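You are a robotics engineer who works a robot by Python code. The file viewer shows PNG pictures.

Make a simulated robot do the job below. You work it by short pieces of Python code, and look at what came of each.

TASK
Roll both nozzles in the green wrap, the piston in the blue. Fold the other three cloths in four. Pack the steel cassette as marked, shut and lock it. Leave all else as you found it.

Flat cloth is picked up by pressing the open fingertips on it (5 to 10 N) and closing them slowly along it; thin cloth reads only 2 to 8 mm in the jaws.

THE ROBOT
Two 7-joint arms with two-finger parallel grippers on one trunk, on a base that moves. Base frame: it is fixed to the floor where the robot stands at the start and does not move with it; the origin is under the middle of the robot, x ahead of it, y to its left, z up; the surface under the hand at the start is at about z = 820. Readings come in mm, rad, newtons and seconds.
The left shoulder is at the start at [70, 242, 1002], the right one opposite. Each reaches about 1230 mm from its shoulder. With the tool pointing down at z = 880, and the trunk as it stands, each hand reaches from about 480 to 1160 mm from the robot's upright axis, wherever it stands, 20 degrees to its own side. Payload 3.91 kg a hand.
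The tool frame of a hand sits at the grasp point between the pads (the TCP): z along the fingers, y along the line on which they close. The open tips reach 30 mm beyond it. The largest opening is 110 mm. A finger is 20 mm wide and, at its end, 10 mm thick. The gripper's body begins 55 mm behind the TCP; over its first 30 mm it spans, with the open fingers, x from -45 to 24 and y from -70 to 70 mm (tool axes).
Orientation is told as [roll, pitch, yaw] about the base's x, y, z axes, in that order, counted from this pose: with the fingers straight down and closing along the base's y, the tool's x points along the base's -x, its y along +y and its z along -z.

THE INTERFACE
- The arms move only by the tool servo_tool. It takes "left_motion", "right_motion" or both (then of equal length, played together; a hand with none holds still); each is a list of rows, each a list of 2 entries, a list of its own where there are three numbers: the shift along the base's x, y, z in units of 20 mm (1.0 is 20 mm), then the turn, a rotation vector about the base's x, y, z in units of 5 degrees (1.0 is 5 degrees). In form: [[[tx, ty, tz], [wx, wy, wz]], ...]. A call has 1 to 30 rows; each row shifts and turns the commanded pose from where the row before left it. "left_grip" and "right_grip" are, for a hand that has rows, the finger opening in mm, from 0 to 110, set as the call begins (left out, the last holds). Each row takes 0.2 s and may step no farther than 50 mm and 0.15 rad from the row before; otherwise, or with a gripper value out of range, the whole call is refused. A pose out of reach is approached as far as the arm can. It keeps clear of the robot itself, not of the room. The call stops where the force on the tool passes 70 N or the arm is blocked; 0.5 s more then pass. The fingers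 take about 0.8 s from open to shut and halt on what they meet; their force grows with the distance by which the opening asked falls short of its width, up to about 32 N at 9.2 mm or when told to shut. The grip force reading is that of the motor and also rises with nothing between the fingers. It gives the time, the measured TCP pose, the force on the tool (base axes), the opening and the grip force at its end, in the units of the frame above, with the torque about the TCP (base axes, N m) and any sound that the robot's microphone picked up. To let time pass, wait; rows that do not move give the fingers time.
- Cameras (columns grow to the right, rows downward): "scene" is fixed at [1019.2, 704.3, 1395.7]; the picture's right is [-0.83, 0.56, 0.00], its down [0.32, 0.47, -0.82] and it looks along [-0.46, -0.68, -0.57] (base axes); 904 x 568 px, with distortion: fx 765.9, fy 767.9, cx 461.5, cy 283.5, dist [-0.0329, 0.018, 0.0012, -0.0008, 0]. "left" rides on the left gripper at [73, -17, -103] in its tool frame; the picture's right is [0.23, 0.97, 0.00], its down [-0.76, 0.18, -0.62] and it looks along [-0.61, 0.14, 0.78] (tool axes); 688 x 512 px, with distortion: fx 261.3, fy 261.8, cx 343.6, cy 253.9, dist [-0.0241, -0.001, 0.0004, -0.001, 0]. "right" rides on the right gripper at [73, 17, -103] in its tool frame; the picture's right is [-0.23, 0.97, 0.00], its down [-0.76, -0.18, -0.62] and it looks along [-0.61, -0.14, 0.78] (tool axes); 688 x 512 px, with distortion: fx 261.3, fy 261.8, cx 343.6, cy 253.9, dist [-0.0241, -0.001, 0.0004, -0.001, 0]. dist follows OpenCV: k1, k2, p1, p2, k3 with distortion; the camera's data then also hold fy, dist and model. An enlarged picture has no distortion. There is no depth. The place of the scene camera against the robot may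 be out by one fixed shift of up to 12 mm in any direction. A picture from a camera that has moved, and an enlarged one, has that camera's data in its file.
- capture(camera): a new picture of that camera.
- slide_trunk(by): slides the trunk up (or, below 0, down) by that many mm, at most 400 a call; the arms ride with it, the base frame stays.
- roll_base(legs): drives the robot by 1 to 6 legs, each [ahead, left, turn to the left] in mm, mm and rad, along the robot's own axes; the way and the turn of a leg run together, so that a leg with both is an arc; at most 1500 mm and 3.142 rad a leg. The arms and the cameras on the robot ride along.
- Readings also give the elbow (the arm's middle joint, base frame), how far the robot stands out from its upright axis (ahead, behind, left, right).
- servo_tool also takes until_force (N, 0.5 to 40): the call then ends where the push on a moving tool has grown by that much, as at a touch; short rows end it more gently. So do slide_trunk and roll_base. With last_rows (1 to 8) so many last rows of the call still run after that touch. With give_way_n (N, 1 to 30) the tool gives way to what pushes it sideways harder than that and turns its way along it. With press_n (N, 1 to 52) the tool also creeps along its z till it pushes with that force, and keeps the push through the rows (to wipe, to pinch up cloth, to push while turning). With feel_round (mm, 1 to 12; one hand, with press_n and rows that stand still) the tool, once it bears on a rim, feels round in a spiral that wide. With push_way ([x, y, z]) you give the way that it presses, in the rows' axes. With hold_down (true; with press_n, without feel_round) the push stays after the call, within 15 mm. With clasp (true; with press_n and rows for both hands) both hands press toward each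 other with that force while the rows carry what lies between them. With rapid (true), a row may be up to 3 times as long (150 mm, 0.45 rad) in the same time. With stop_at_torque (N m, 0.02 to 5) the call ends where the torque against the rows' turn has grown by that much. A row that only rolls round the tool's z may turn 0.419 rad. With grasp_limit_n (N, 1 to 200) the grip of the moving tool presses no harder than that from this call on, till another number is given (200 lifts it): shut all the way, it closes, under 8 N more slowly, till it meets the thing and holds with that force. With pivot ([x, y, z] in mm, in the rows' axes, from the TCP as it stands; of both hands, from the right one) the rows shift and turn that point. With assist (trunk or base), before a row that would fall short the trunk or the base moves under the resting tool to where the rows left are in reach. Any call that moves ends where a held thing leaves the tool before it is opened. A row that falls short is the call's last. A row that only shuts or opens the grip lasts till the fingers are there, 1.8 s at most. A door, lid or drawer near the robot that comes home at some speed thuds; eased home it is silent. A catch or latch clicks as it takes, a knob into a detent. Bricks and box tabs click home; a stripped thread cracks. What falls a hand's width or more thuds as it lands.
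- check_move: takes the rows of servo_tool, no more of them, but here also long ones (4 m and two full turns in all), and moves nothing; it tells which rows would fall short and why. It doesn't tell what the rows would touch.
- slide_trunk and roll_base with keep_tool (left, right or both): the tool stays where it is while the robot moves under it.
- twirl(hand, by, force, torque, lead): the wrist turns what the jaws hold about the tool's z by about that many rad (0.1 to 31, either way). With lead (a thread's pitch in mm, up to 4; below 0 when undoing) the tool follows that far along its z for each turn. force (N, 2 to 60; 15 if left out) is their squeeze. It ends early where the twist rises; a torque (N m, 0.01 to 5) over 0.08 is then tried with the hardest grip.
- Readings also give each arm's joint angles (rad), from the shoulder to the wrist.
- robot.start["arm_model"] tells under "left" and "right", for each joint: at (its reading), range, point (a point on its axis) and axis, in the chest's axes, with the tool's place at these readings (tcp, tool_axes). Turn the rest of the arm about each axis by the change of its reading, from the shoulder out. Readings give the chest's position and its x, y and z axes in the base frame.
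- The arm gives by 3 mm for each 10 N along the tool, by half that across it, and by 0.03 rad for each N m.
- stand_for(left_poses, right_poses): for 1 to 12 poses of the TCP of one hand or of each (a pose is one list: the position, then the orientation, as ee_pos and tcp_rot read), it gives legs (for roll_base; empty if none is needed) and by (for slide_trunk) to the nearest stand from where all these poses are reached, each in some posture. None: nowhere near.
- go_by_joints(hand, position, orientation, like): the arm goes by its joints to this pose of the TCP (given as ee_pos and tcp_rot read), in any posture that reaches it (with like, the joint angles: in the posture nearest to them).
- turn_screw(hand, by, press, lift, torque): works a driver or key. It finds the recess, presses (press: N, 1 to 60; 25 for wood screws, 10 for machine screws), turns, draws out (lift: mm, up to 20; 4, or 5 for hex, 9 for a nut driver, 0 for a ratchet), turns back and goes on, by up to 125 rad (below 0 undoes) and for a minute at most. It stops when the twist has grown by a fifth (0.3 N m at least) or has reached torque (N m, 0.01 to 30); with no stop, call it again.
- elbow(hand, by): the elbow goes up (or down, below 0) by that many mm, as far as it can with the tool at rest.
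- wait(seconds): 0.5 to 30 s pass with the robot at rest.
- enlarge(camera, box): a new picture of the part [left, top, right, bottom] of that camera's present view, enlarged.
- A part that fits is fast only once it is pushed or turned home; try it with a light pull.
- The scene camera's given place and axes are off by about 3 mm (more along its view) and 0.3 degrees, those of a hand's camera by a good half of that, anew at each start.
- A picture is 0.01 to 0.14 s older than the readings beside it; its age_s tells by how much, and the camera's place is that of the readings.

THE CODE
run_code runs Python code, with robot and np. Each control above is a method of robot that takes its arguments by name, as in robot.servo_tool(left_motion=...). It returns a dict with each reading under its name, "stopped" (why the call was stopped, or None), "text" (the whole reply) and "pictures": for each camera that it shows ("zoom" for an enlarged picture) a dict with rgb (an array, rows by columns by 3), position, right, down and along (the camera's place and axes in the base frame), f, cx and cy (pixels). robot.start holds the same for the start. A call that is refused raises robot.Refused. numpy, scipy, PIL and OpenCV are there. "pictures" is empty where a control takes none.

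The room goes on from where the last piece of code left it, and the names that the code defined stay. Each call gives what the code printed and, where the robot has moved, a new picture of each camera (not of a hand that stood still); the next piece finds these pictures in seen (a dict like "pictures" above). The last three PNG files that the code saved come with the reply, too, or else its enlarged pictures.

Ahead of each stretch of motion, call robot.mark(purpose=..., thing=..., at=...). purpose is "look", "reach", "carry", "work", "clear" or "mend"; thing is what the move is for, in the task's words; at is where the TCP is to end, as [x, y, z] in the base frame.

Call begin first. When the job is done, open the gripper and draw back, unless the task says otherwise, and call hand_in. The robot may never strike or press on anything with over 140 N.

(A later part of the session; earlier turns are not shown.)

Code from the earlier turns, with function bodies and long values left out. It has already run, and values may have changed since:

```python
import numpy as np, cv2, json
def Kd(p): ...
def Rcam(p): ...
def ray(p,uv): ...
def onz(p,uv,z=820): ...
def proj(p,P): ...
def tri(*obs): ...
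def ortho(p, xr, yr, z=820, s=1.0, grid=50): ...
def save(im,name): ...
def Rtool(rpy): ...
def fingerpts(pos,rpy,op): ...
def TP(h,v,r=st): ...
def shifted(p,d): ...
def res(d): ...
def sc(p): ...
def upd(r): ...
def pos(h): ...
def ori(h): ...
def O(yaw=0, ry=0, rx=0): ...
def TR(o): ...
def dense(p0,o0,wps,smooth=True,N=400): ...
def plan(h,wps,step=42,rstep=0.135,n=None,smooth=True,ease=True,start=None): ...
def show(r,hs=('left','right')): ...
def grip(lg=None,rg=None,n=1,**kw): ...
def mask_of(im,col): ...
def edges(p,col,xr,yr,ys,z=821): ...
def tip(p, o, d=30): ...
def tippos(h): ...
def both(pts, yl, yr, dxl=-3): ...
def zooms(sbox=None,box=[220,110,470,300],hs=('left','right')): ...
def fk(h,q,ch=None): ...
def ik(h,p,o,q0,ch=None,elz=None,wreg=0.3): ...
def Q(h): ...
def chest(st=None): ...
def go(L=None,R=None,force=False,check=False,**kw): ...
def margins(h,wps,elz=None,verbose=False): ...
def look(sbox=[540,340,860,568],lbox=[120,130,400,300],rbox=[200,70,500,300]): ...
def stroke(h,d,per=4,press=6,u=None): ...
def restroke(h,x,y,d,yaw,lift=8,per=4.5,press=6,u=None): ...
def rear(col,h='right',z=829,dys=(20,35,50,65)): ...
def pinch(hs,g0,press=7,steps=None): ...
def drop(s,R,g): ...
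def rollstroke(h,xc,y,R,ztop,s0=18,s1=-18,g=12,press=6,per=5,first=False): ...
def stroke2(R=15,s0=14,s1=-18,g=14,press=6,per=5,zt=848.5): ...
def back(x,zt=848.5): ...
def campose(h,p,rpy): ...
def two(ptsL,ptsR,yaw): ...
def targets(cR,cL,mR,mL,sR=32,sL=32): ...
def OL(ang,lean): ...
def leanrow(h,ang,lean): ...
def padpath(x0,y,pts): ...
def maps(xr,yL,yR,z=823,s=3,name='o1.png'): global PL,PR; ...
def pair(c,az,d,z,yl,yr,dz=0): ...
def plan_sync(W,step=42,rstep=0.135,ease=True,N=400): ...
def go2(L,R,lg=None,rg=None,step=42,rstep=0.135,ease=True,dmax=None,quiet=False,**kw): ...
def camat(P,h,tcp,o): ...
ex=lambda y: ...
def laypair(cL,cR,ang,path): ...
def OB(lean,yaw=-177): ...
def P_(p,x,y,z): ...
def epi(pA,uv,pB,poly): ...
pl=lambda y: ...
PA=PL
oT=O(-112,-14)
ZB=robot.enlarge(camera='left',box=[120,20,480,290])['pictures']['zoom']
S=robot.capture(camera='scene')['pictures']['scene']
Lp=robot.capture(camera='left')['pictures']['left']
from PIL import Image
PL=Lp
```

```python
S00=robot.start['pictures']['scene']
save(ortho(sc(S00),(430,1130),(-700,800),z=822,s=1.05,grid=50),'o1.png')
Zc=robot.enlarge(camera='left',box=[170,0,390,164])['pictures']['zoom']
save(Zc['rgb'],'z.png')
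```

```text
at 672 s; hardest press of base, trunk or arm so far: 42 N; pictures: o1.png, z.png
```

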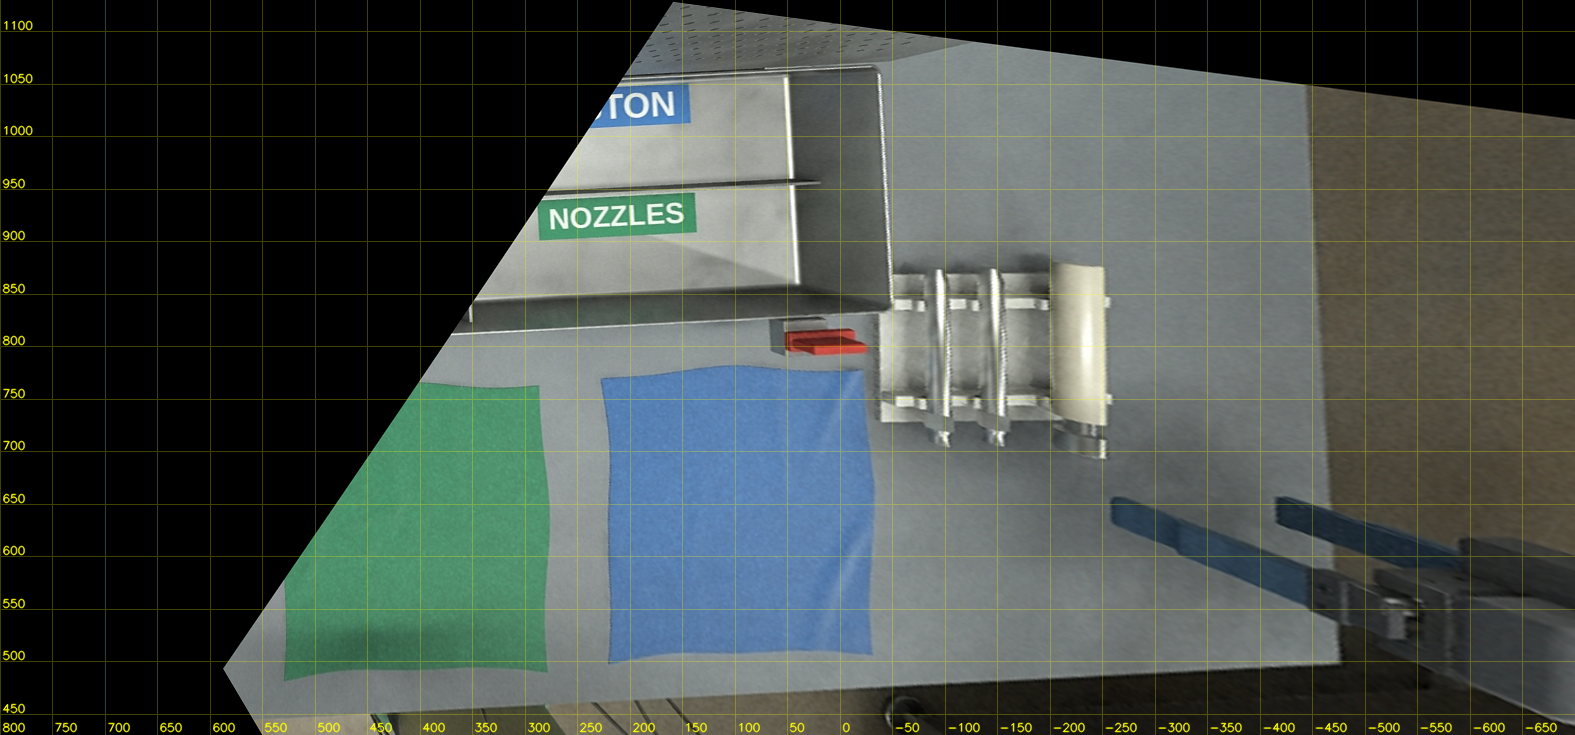

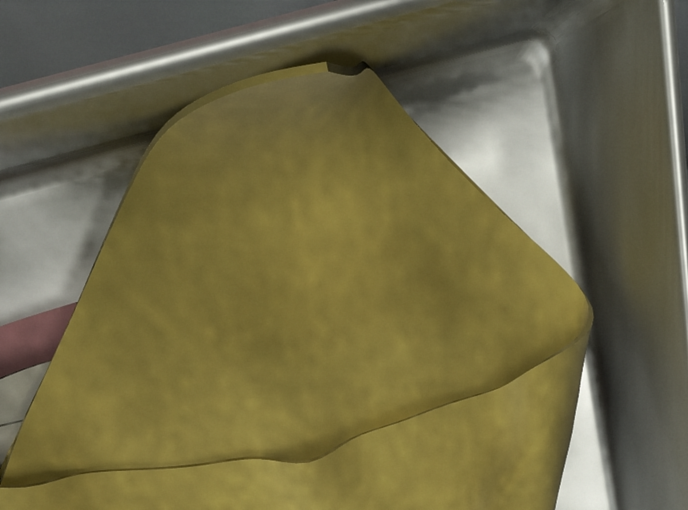

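```python
oK=O(-87.3,-1.5)
robot.mark(purpose='mend',thing='yellow cloth',at=[968,565,858])
r=go(L=[tip([972,558,905],O(-89,-4)),tip([968,565,882],oK)],lg=42,step=25)
PB=robot.capture(camera='left')['pictures']['left']
Image.fromarray(PB['rgb']).resize((1376,1024),Image.LANCZOS).save('l.png')
print(tippos('left'),PB['position'])
```

```text
t 673.3 stopped: None {}
  left [966.8, 565.3, 912.1] [  1.8  -0.1 -86.9] F [0.3, 0.0, 0.2] op 42.6 gf 0.1 q [1.902, 0.518, -1.909, 1.361, 1.861, -1.44, -0.745]
[967.73173053 565.29011407 882.11447382] [ 943.1  636.7 1014.7]
at 673 s; hardest press of base, trunk or arm so far: 42 N; pictures: scene, left, l.png
```

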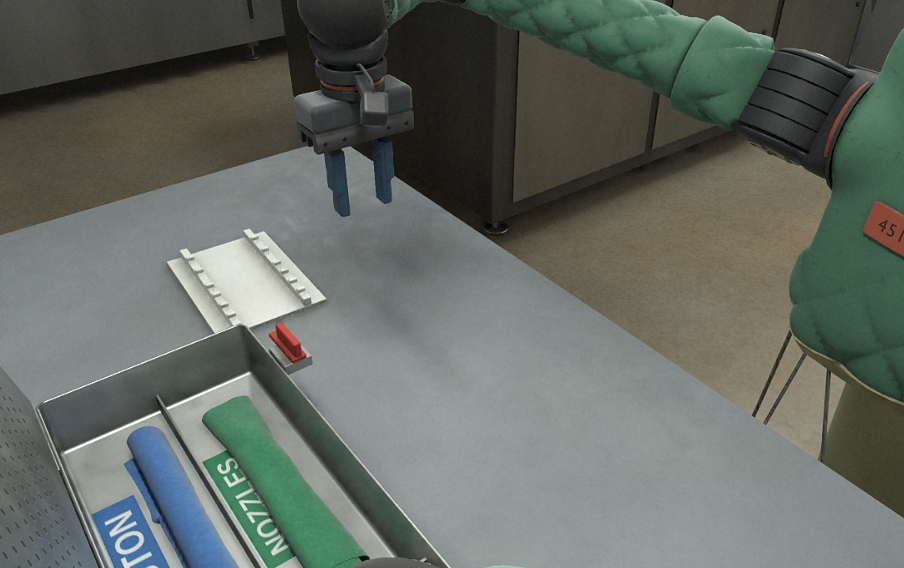

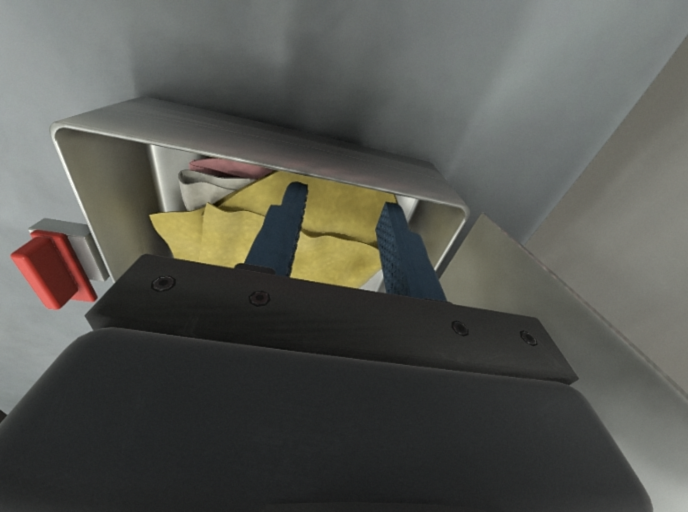

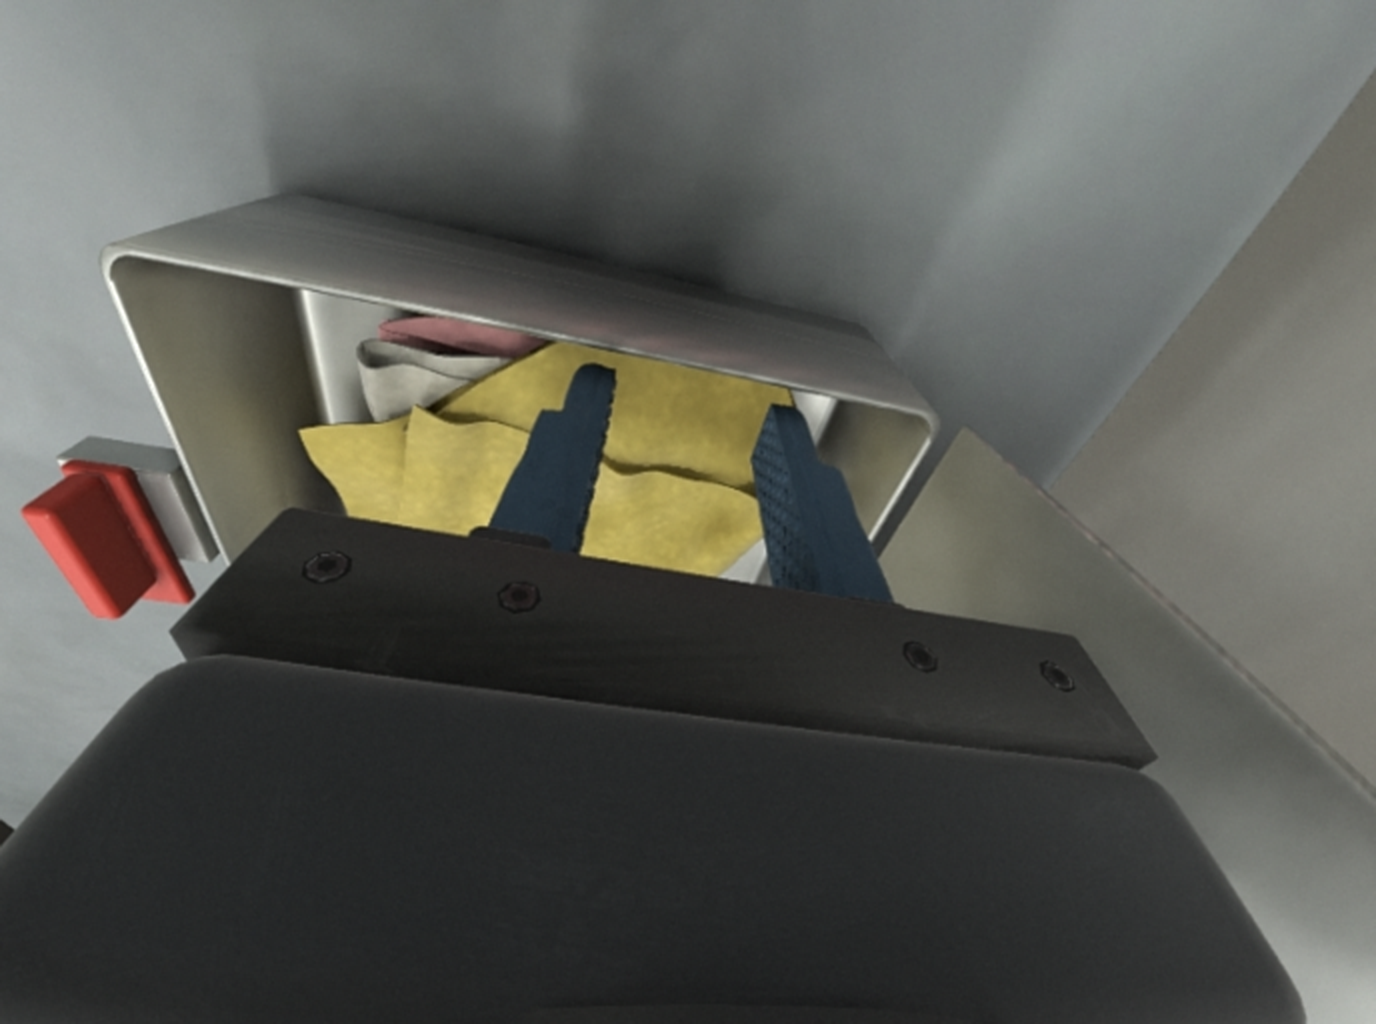

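```python
print('top outer',tri((PL,(298/2,314/2)),(PB,(415/2,406/2)),(PA,(824/2,267/2))))
print('bot outer',tri((PL,(216/2,399/2)),(PB,(300/2,430/2)),(PA,(825/2,145/2))))
print('pink corner',tri((PL,(231/2,262/2)),(PB,(378/2,326/2))))
print('white corner',tri((PL,(221/2,290/2)),(PB,(357/2,350/2))))
print('closed corner',tri((PL,(722/2,197/2)),(PA,(723/2,521/2))))
print('kink',tri((PL,(535/2,294/2)),(PB,(625/2,472/2))))
Zb=robot.enlarge(camera='left',box=[130,130,450,310])['pictures']['zoom']
save(cv2.resize(Zb['rgb'],None,fx=2,fy=2,interpolation=cv2.INTER_CUBIC),'z.png')
for uv in[(460,316),(520,327),(556,343)]: print(onz(PB,(uv[0]/2,uv[1]/2),830))
for uv in[(300,214),(378,192)]: print(onz(PL,(uv[0]/2,uv[1]/2),830))
```

```text
top outer (array([882.67486693, 530.31263386, 851.25763997]), [0.3118893408625563, 0.530416803845915, 0.6137718308249188])
bot outer (array([843.37969438, 511.23630812, 852.44804863]), [0.1578304020213569, 0.2235896766291585, 0.2223446615644539])
pink corner (array([864.51425195, 547.9447455 , 834.25362955]), [0.11495735573387116, 0.11495735573394031])
white corner (array([860.82576985, 541.62185611, 842.55673825]), [0.13520860136322102, 0.1352086013631439])
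closed corner (array([1030.95925708,  535.10610176,  848.47496886]), [0.5997416450844516, 0.5997416450842651])
kink (array([957.92503205, 517.8309193 , 845.54821029]), [0.04107381553587849, 0.04107381553558341])
[890.10681355 556.89267627 830.        ]
[910.49313031 558.44226662 830.        ]
[923.46057409 555.96212517 830.        ]
[890.99347295 556.33972054 830.        ]
[917.60151937 557.40703956 830.        ]
at 673 s; hardest press of base, trunk or arm so far: 42 N; pictures: z.png
```

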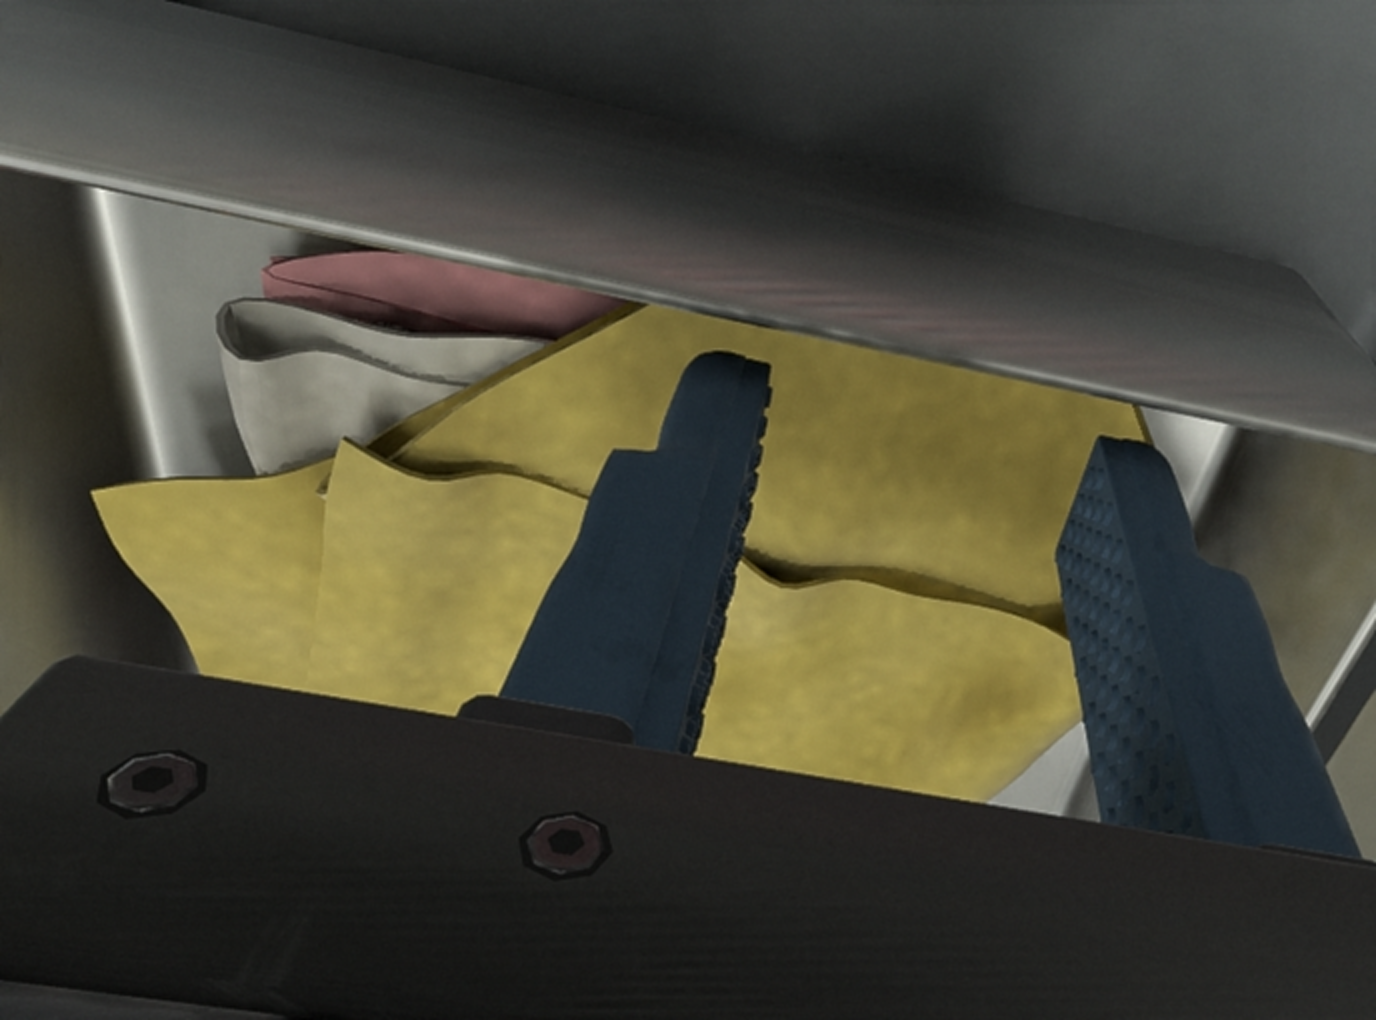

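```python
polyL=[(330/2,305/2),(360/2,232/2),(395/2,160/2),(420/2,105/2),(440/2,75/2),(480/2,52/2)]
for uv in[(470,394),(510,368),(550,345)]:
    print('PB-PL',epi(PB,(uv[0]/2,uv[1]/2),PL,polyL))
polyA=[(815/2,290/2),(835/2,350/2),(852/2,400/2),(858/2,440/2)]
for uv in[(360,232),(395,160),(420,105),(440,75)]:
    print('PL-PA',epi(PL,(uv[0]/2,uv[1]/2),PA,polyA))
polyR=[(722/2,190/2),(670/2,140/2),(620/2,90/2),(580/2,42/2)]
print('right edge',epi(PB,(792/2,392/2),PL,polyR))
print('rim',[onz(PB,(u/2,v/2),887) for u,v in[(560,338),(790,388)]],[onz(PL,(u/2,v/2),887) for u,v in[(300,68),(500,20)]])
```

```text
PB-PL (array([898.7, 536.8, 846.2]), 0.1, array([170., 140.]))
PB-PL (array([910.8, 548.8, 843.3]), 0.0, array([180., 115.]))
PB-PL (array([922.7, 559.3, 840.6]), 0.1, array([191.,  92.]))
PL-PA (array([914.7, 549.5, 857.7]), 0.0, array([418., 177.]))
PL-PA (array([938.7, 564.8, 886.8]), 0.0, array([429., 219.]))
PL-PA (array([941.7, 577.1, 836.1]), 0.0, array([426., 199.]))
PL-PA (array([950.8, 582.8, 839.7]), 0.0, array([427., 210.]))
right edge (array([1015.4,  559.2,  826.1]), 0.0, array([328.,  63.]))
rim [array([930.30401345, 582.41577992, 887.        ]), array([991.05496456, 585.17031807, 887.        ])] [array([927.10860841, 584.90633207, 887.        ]), array([972.43270179, 586.07752252, 887.        ])]
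at 673 s; hardest press of base, trunk or arm so far: 42 N; pictures: none, as the robot has not moved
```

```python
robot.mark(purpose='mend',thing='yellow cloth',at=[970,568,857])
r=go(L=[tip([969,567.5,865],oK),tip([970,568,831],O(-87.3,-0.5))],lg=44,step=14,until_force=8)
if not r['stopped']:
    r=pinch(['left'],44,press=6,steps=[36,28,20,12])
    print(tippos('left'))
    p=tippos('left')
    r=go(L=[tip([p[0]-3,p[1]-6,p[2]+22],oK),tip([p[0]-8,p[1]-18,p[2]+55],O(-87.3,-3))],step=14)
PB2=robot.capture(camera='left')['pictures']['left']
Zb=robot.enlarge(camera='left',box=[100,90,480,320])['pictures']['zoom']
save(cv2.resize(Zb['rgb'],None,fx=2,fy=2,interpolation=cv2.INTER_CUBIC),'z.png')
```

```text
t 675.9 stopped: None {}
  left [969.3, 567.8, 861.5] [  0.4   0.3 -87.5] F [-0.1, 0.0, 0.6] op 42.6 gf 0.0 q [1.854, 0.511, -1.932, 1.353, 1.848, -1.405, -0.763]
t 676.9 stopped: None {}
  left [969.4, 568.1, 859.5] [  0.4   0.1 -87.5] F [-0.3, -0.6, 5.7] op 42.6 gf 0.2 q [1.848, 0.511, -1.93, 1.351, 1.847, -1.403, -0.764]
t 684.8 stopped: None {}
  left [969.7, 568.0, 859.8] [  0.8   0.  -87.5] F [1.0, 0.5, 7.3] op 4.8 gf 4.8 q [1.845, 0.517, -1.922, 1.354, 1.836, -1.401, -0.759]
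[970.11958355 568.01838798 829.80293995]
t 686.5 stopped: None {}
  left [960.3, 550.4, 911.9] [  2.4  -0.2 -87. ] F [0.0, -0.3, -0.4] op 4.8 gf 4.5 q [1.899, 0.511, -1.899, 1.384, 1.847, -1.431, -0.716]
at 687 s; hardest press of base, trunk or arm so far: 42 N; pictures: scene, left, z.png
```

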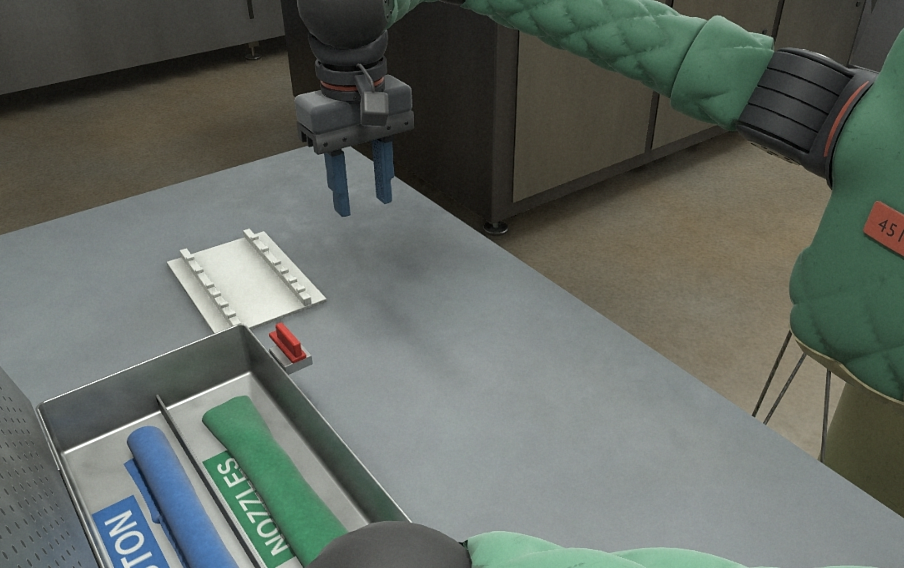

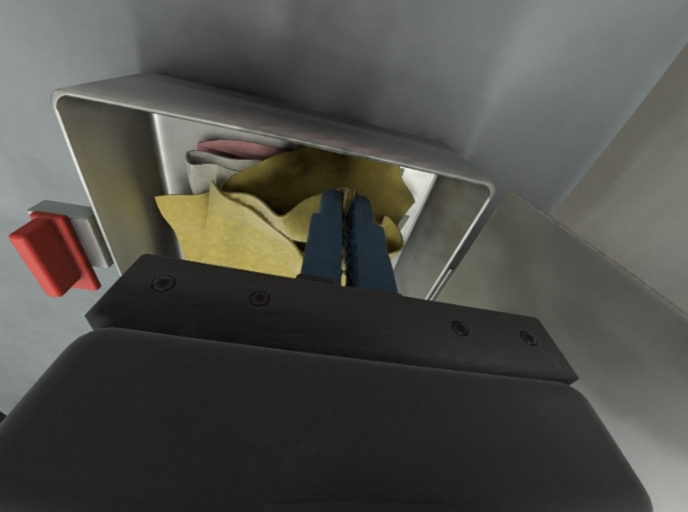

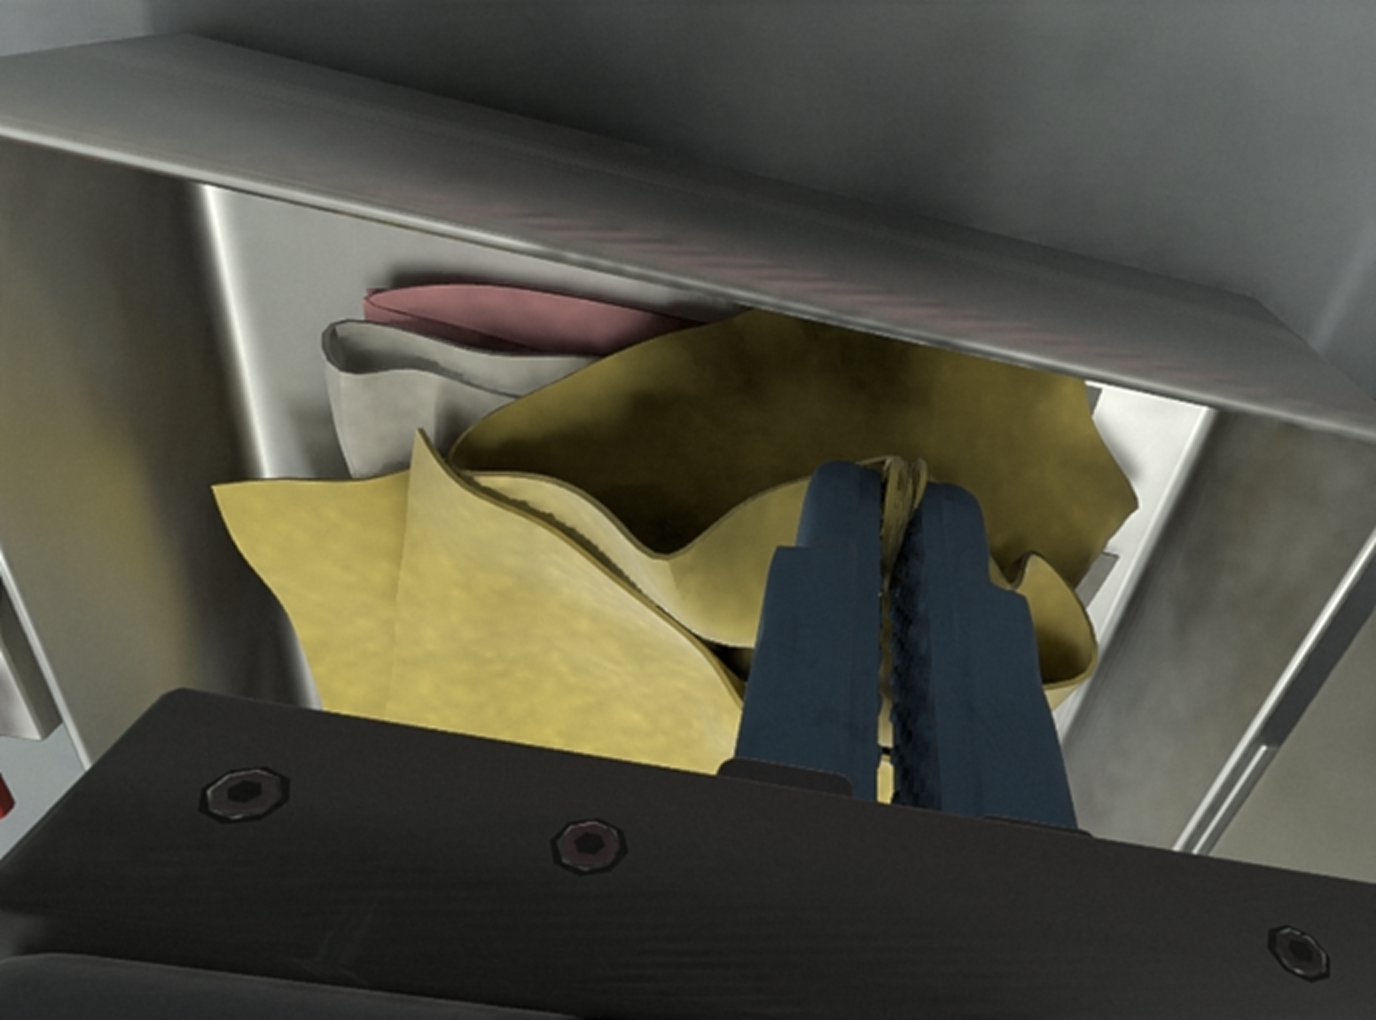

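```python
L1=[tip([950,520,960],O(-87,-6,-4)),tip([935,490,1080],O(-87,-10,-12)),tip([915,475,1200],O(-87,-14,-20)),tip([860,470,1275],O(-87,-15,-25)),tip([750,470,1285],O(-87,-15,-28)),tip([670,470,1255],O(-87,-15,-28))]
oR=O(-90,0,55)
print(TR(oR)[:,2],TR(oR)[:,0])
R1=[tip([690,130,1000],O(-90,0,30)),tip([670,220,1000],oR)]
go(L=L1,check=True);go(R=R1,check=True)
for yw in(90,0,-180):
    try: print(yw,margins('right',[tip([690,130,1000],O(-90+(yw+90)/2,0,30)),tip([670,220,1000],O(yw,0,55))]))
    except Exception as e: print(e)
```

```text
[ 5.55111512e-17  8.19152044e-01 -5.73576436e-01] [0.         0.57357644 0.81915204]
CHECK every row is in reach {'left': ((0.2, 6), 0.0, 1123)}
CHECK every row is in reach {'right': ((0.39, 6), 0.0, 1123)}
90 ((0.0, 7), 105.3, 681)
0 ((0.4, 4), 0.0, 1123)
-180 ((0.37, 6), 0.0, 1123)
at 687 s; hardest press of base, trunk or arm so far: 42 N; pictures: scene
```

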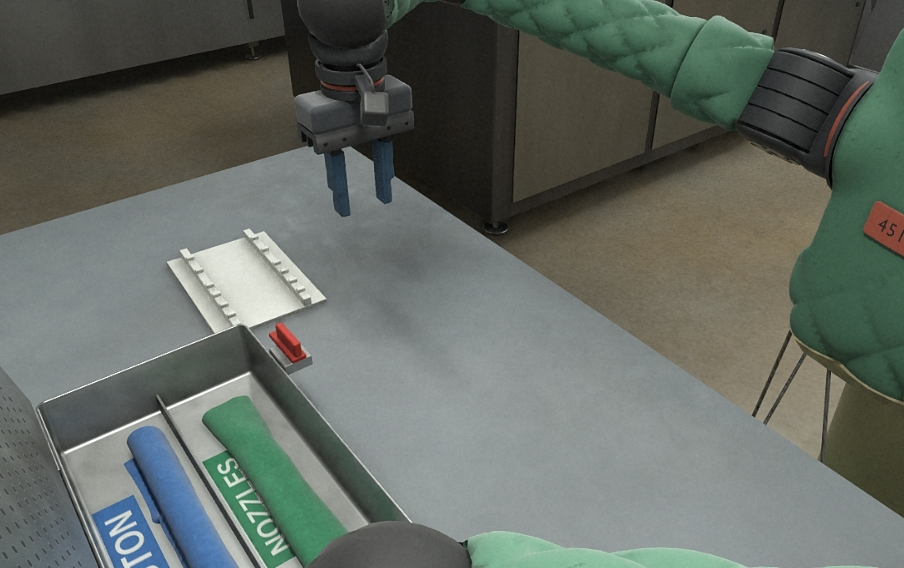

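```python
robot.mark(purpose='mend',thing='yellow cloth',at=[670,480,1282])
r=go(L=L1[:3],lg=0,step=32)
Zb=robot.enlarge(camera='left',box=[100,90,560,400])['pictures']['zoom']
save(cv2.resize(Zb['rgb'],None,fx=2,fy=2,interpolation=cv2.INTER_CUBIC),'z.png')
```

```text
t 689.5 stopped: None {}
  left [908.2, 484.6, 1226.9] [ 12.9 -20.7 -86.9] F [0.4, -0.3, -0.5] op 4.6 gf 4.6 q [2.122, 0.531, -1.658, 1.37, 2.03, -1.422, -0.604]
at 690 s; hardest press of base, trunk or arm so far: 42 N; pictures: scene, left, z.png
```

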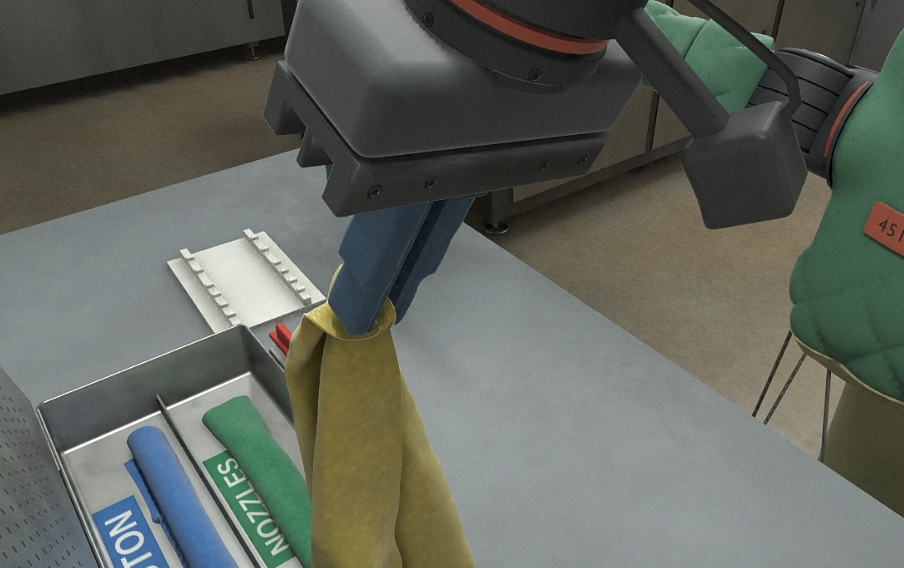

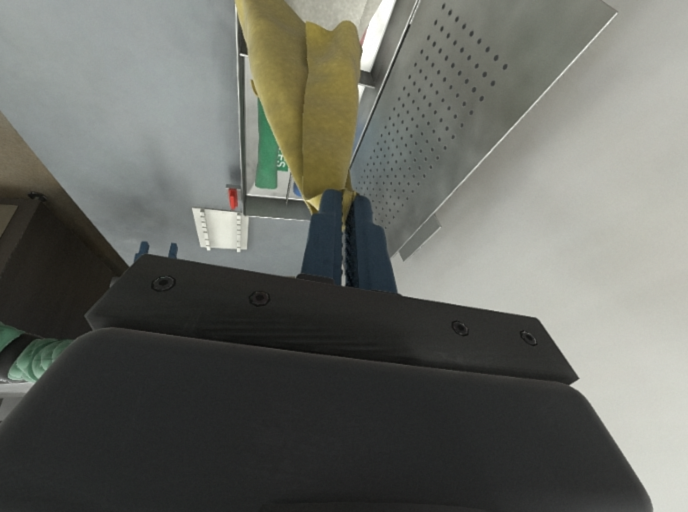

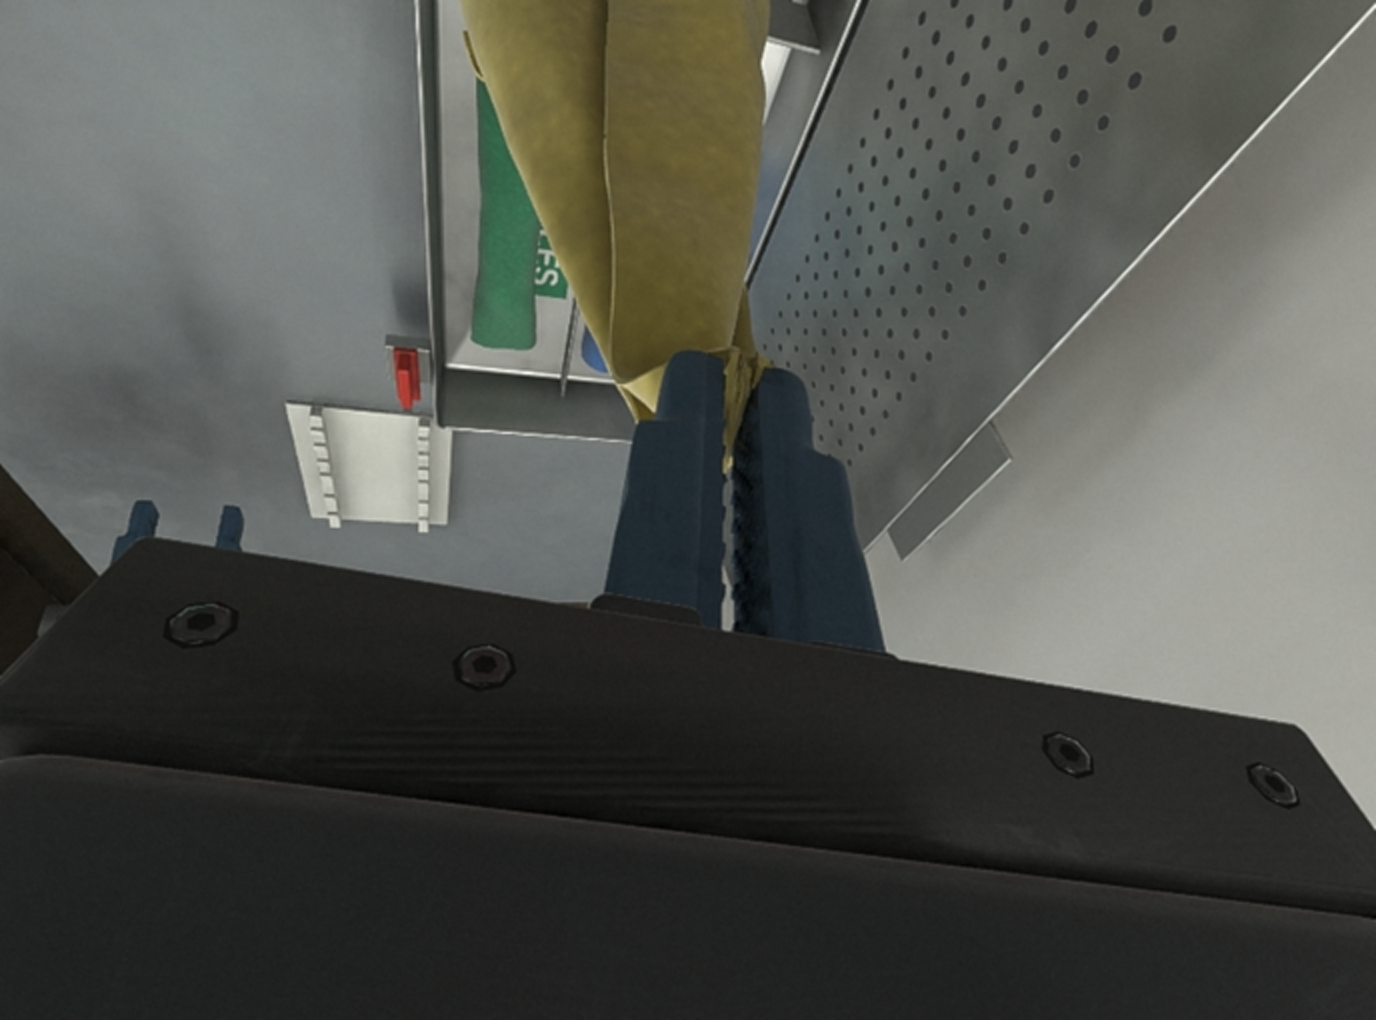

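```python
LID_L2=seen['left'];LIDZ_L2=robot.enlarge(camera='left',box=[370,170,490,280])['pictures']['zoom']
robot.mark(purpose='mend',thing='yellow cloth',at=[670,480,1282])
r=go(L=L1[3:],R=[tip([690,120,1000],O(-90,0,28)),tip([670,200,1000],oR)],step=32)
r=upd(robot.wait(seconds=1.0))
PS=robot.capture(camera='scene')['pictures']['scene'];PR=robot.capture(camera='right')['pictures']['right']
Image.fromarray(PR['rgb']).resize((1376,1024),Image.LANCZOS).save('r.png')
```

```text
t 694.9 stopped: None {}
  left [661.6, 483.2, 1280.9] [ 13.6 -28.7 -86.6] F [-0.1, 0.1, 0.1] op 4.6 gf 4.2 q [2.285, 0.775, -1.548, 1.892, 2.143, -1.333, -0.236]
  right [670.3, 174.8, 1017.1] [  0.1  55.  -90. ] F [-0.8, 1.1, 0.9] op 40.5 gf 0.1 q [1.878, 1.239, -1.662, 2.1, -0.709, 0.976, -0.869]
at 696 s; hardest press of base, trunk or arm so far: 42 N; pictures: scene, right, left, r.png
```

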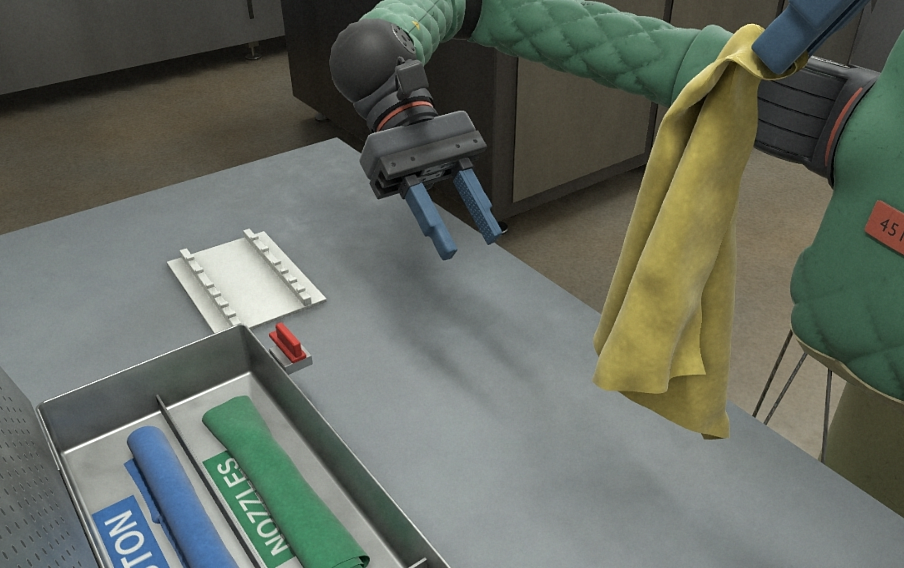

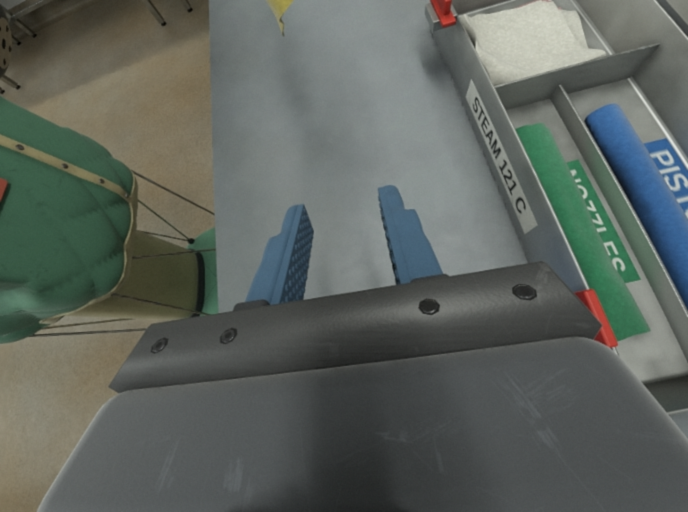

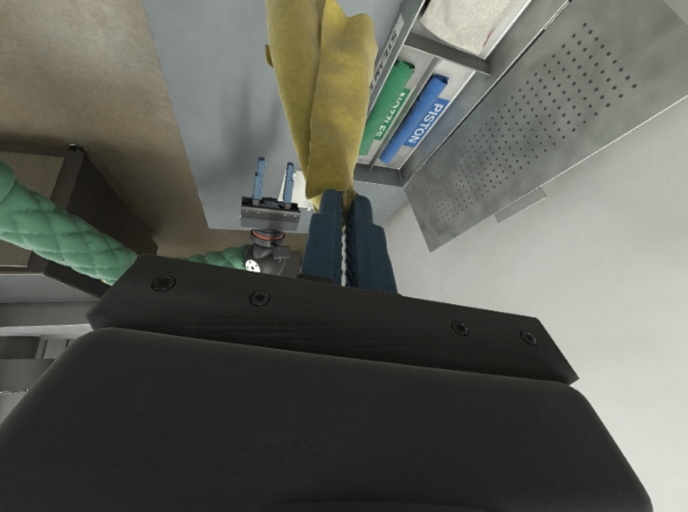

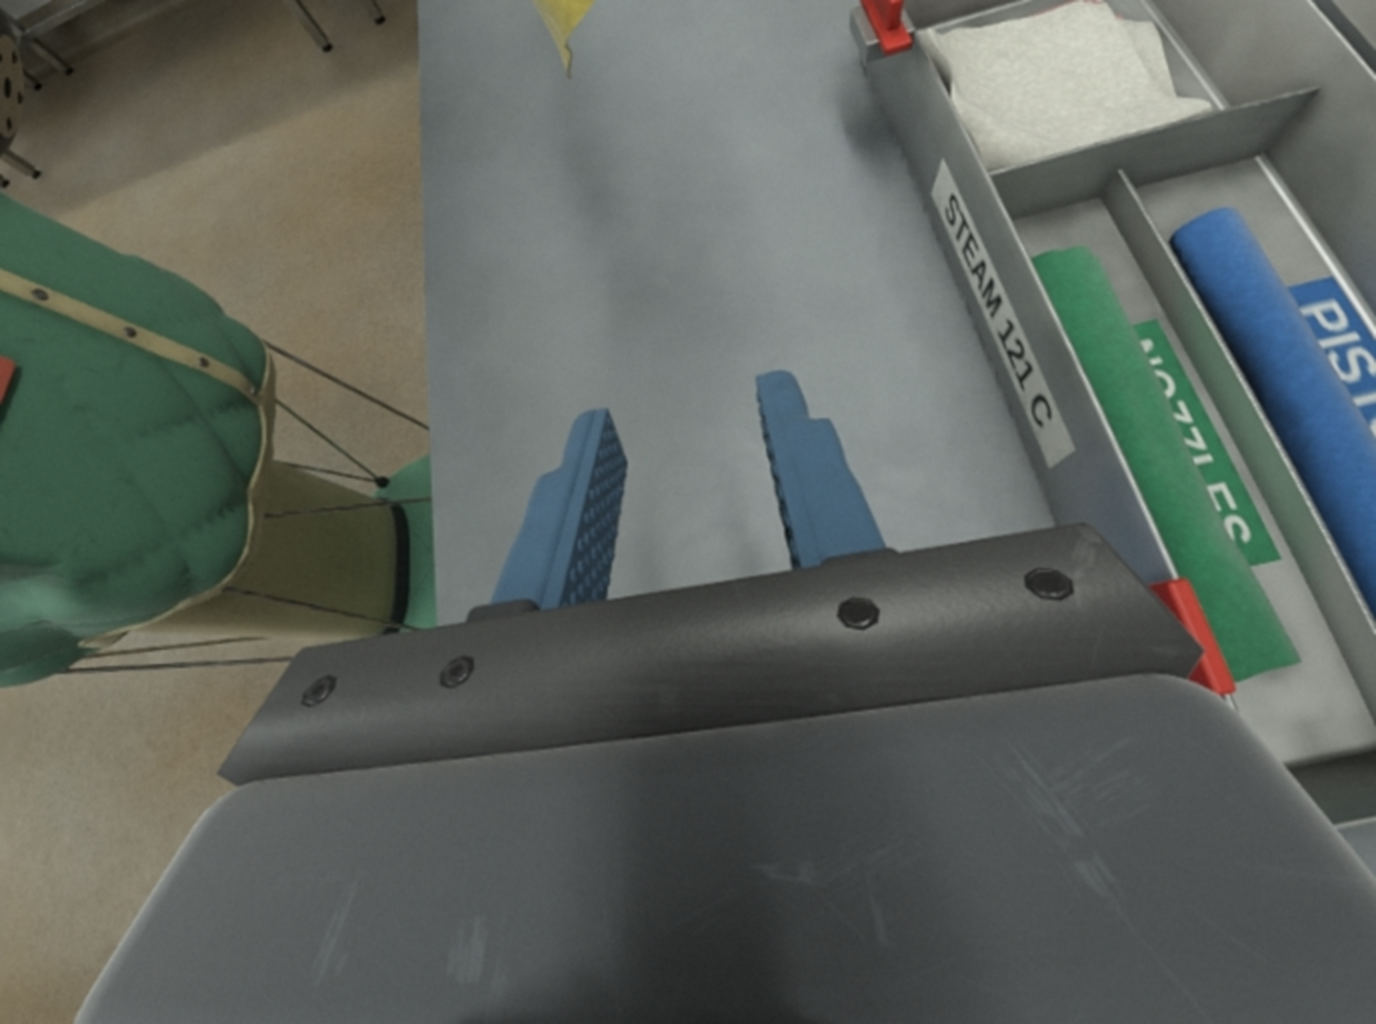

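```python
ZS=robot.enlarge(camera='scene',box=[500,230,820,460])['pictures']['zoom']
PL=robot.capture(camera='left')['pictures']['left']
ZL=robot.enlarge(camera='left',box=[220,0,420,150])['pictures']['zoom']
ZT=robot.enlarge(camera='scene',box=[600,0,880,200])['pictures']['zoom']
print(ZS['rgb'].shape,ZL['rgb'].shape)
save(cv2.resize(ZS['rgb'],None,fx=1.5,fy=1.5,interpolation=cv2.INTER_CUBIC),'zs.png');save(ZL['rgb'],'zl.png');save(ZT['rgb'],'zt.png')
print('bottom',tri((sc(PS),(706,438)),(PR,(285,38))))
Wz=robot.enlarge(camera='right',box=[430,0,670,130])['pictures']['zoom']
```

```text
(571, 904, 3) (510, 688, 3)
bottom (array([625.24067097, 456.69191423, 939.97912482]), [1.3823000651024937, 1.38230006510258])
at 700 s; hardest press of base, trunk or arm so far: 42 N; pictures: zs.png, zl.png, zt.png
```

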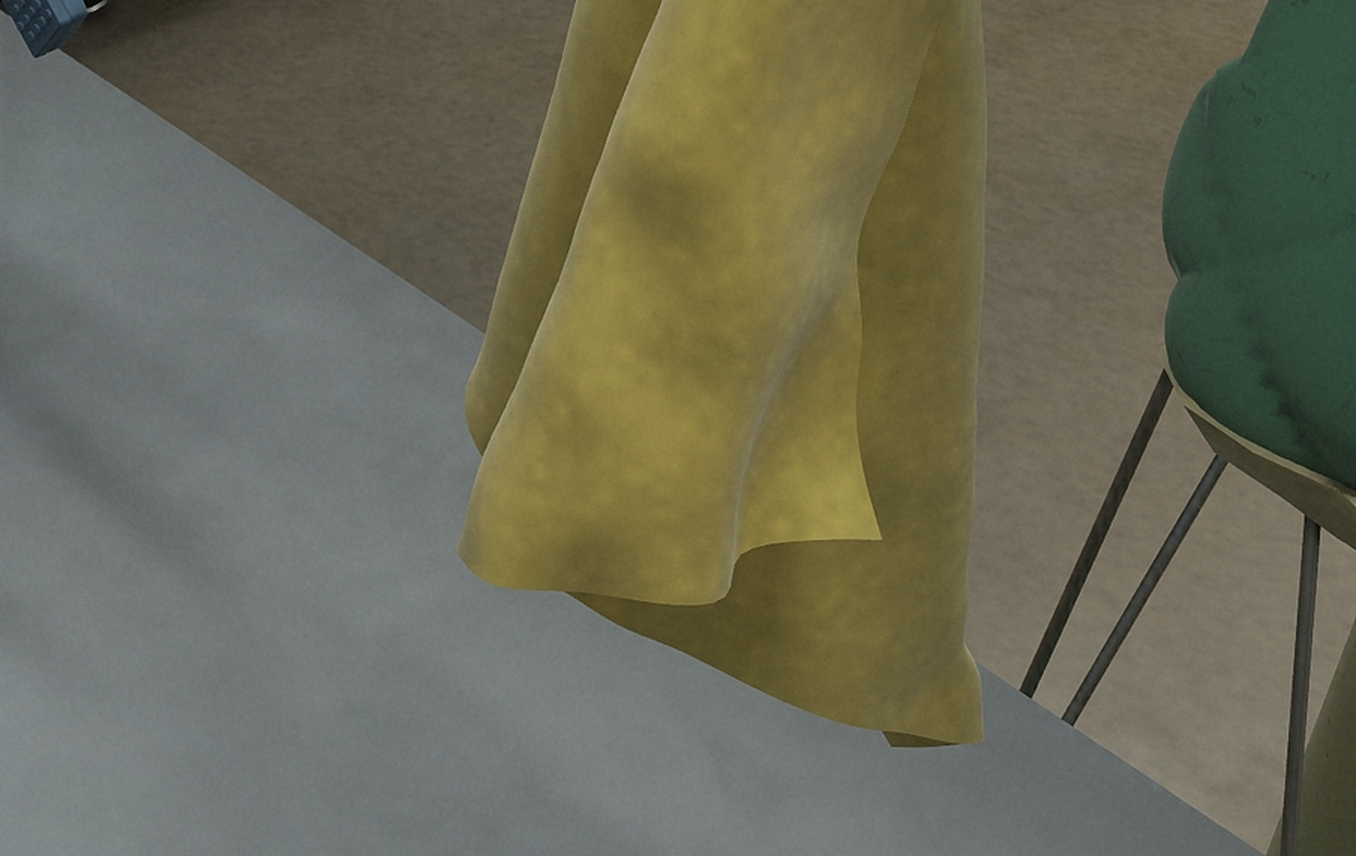

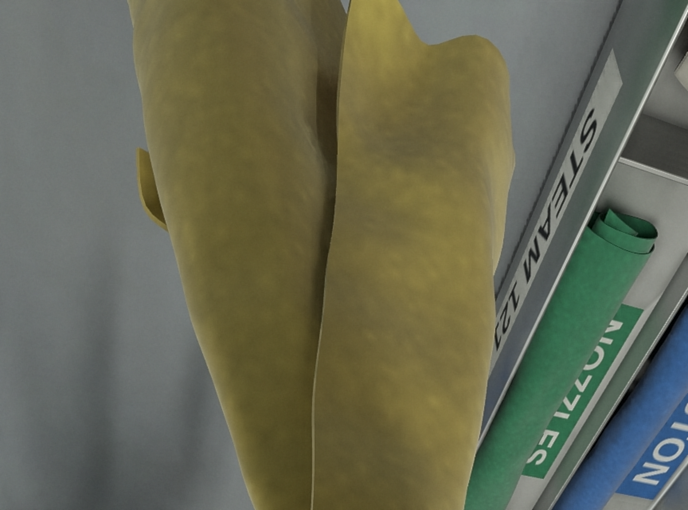

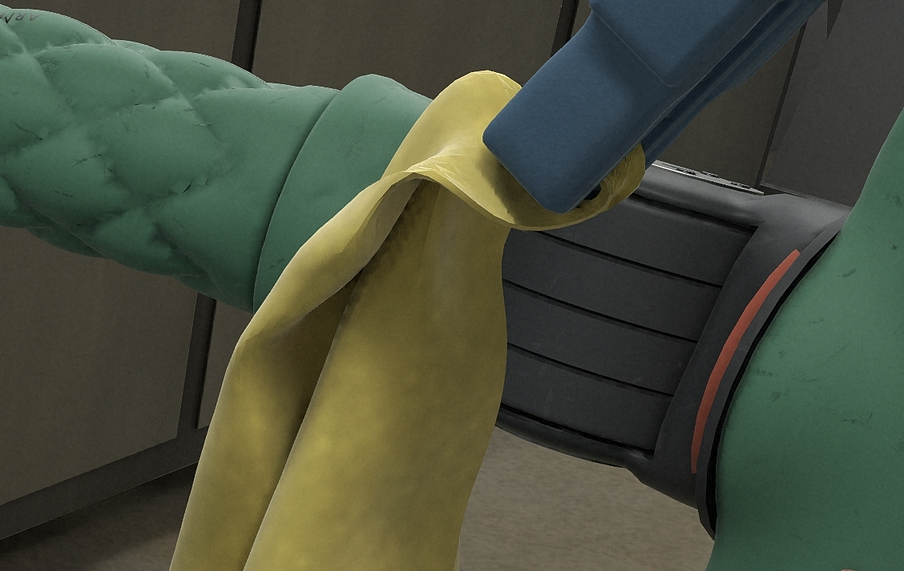

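```python
robot.mark(purpose='reach',thing='yellow cloth',at=[660,290,1025])
oR=O(-90,0,74)
r=go(R=[tip([660,320,1018],oR)],rg=36)
PS=robot.capture(camera='scene')['pictures']['scene'];PR=robot.capture(camera='right')['pictures']['right']
ZR=robot.enlarge(camera='right',box=[170,0,470,220])['pictures']['zoom']
save(cv2.resize(ZR['rgb'],None,fx=2,fy=2,interpolation=cv2.INTER_CUBIC),'r.png')
```

```text
t 701.4 stopped: None {}
  right [660.9, 292.9, 1026.2] [ -0.1  73.7 -90. ] F [-0.5, 1.8, 1.5] op 35.6 gf 0.1 q [1.735, 1.121, -1.587, 2.175, -0.499, 0.607, -1.004]
at 701 s; hardest press of base, trunk or arm so far: 42 N; pictures: scene, right, r.png
```

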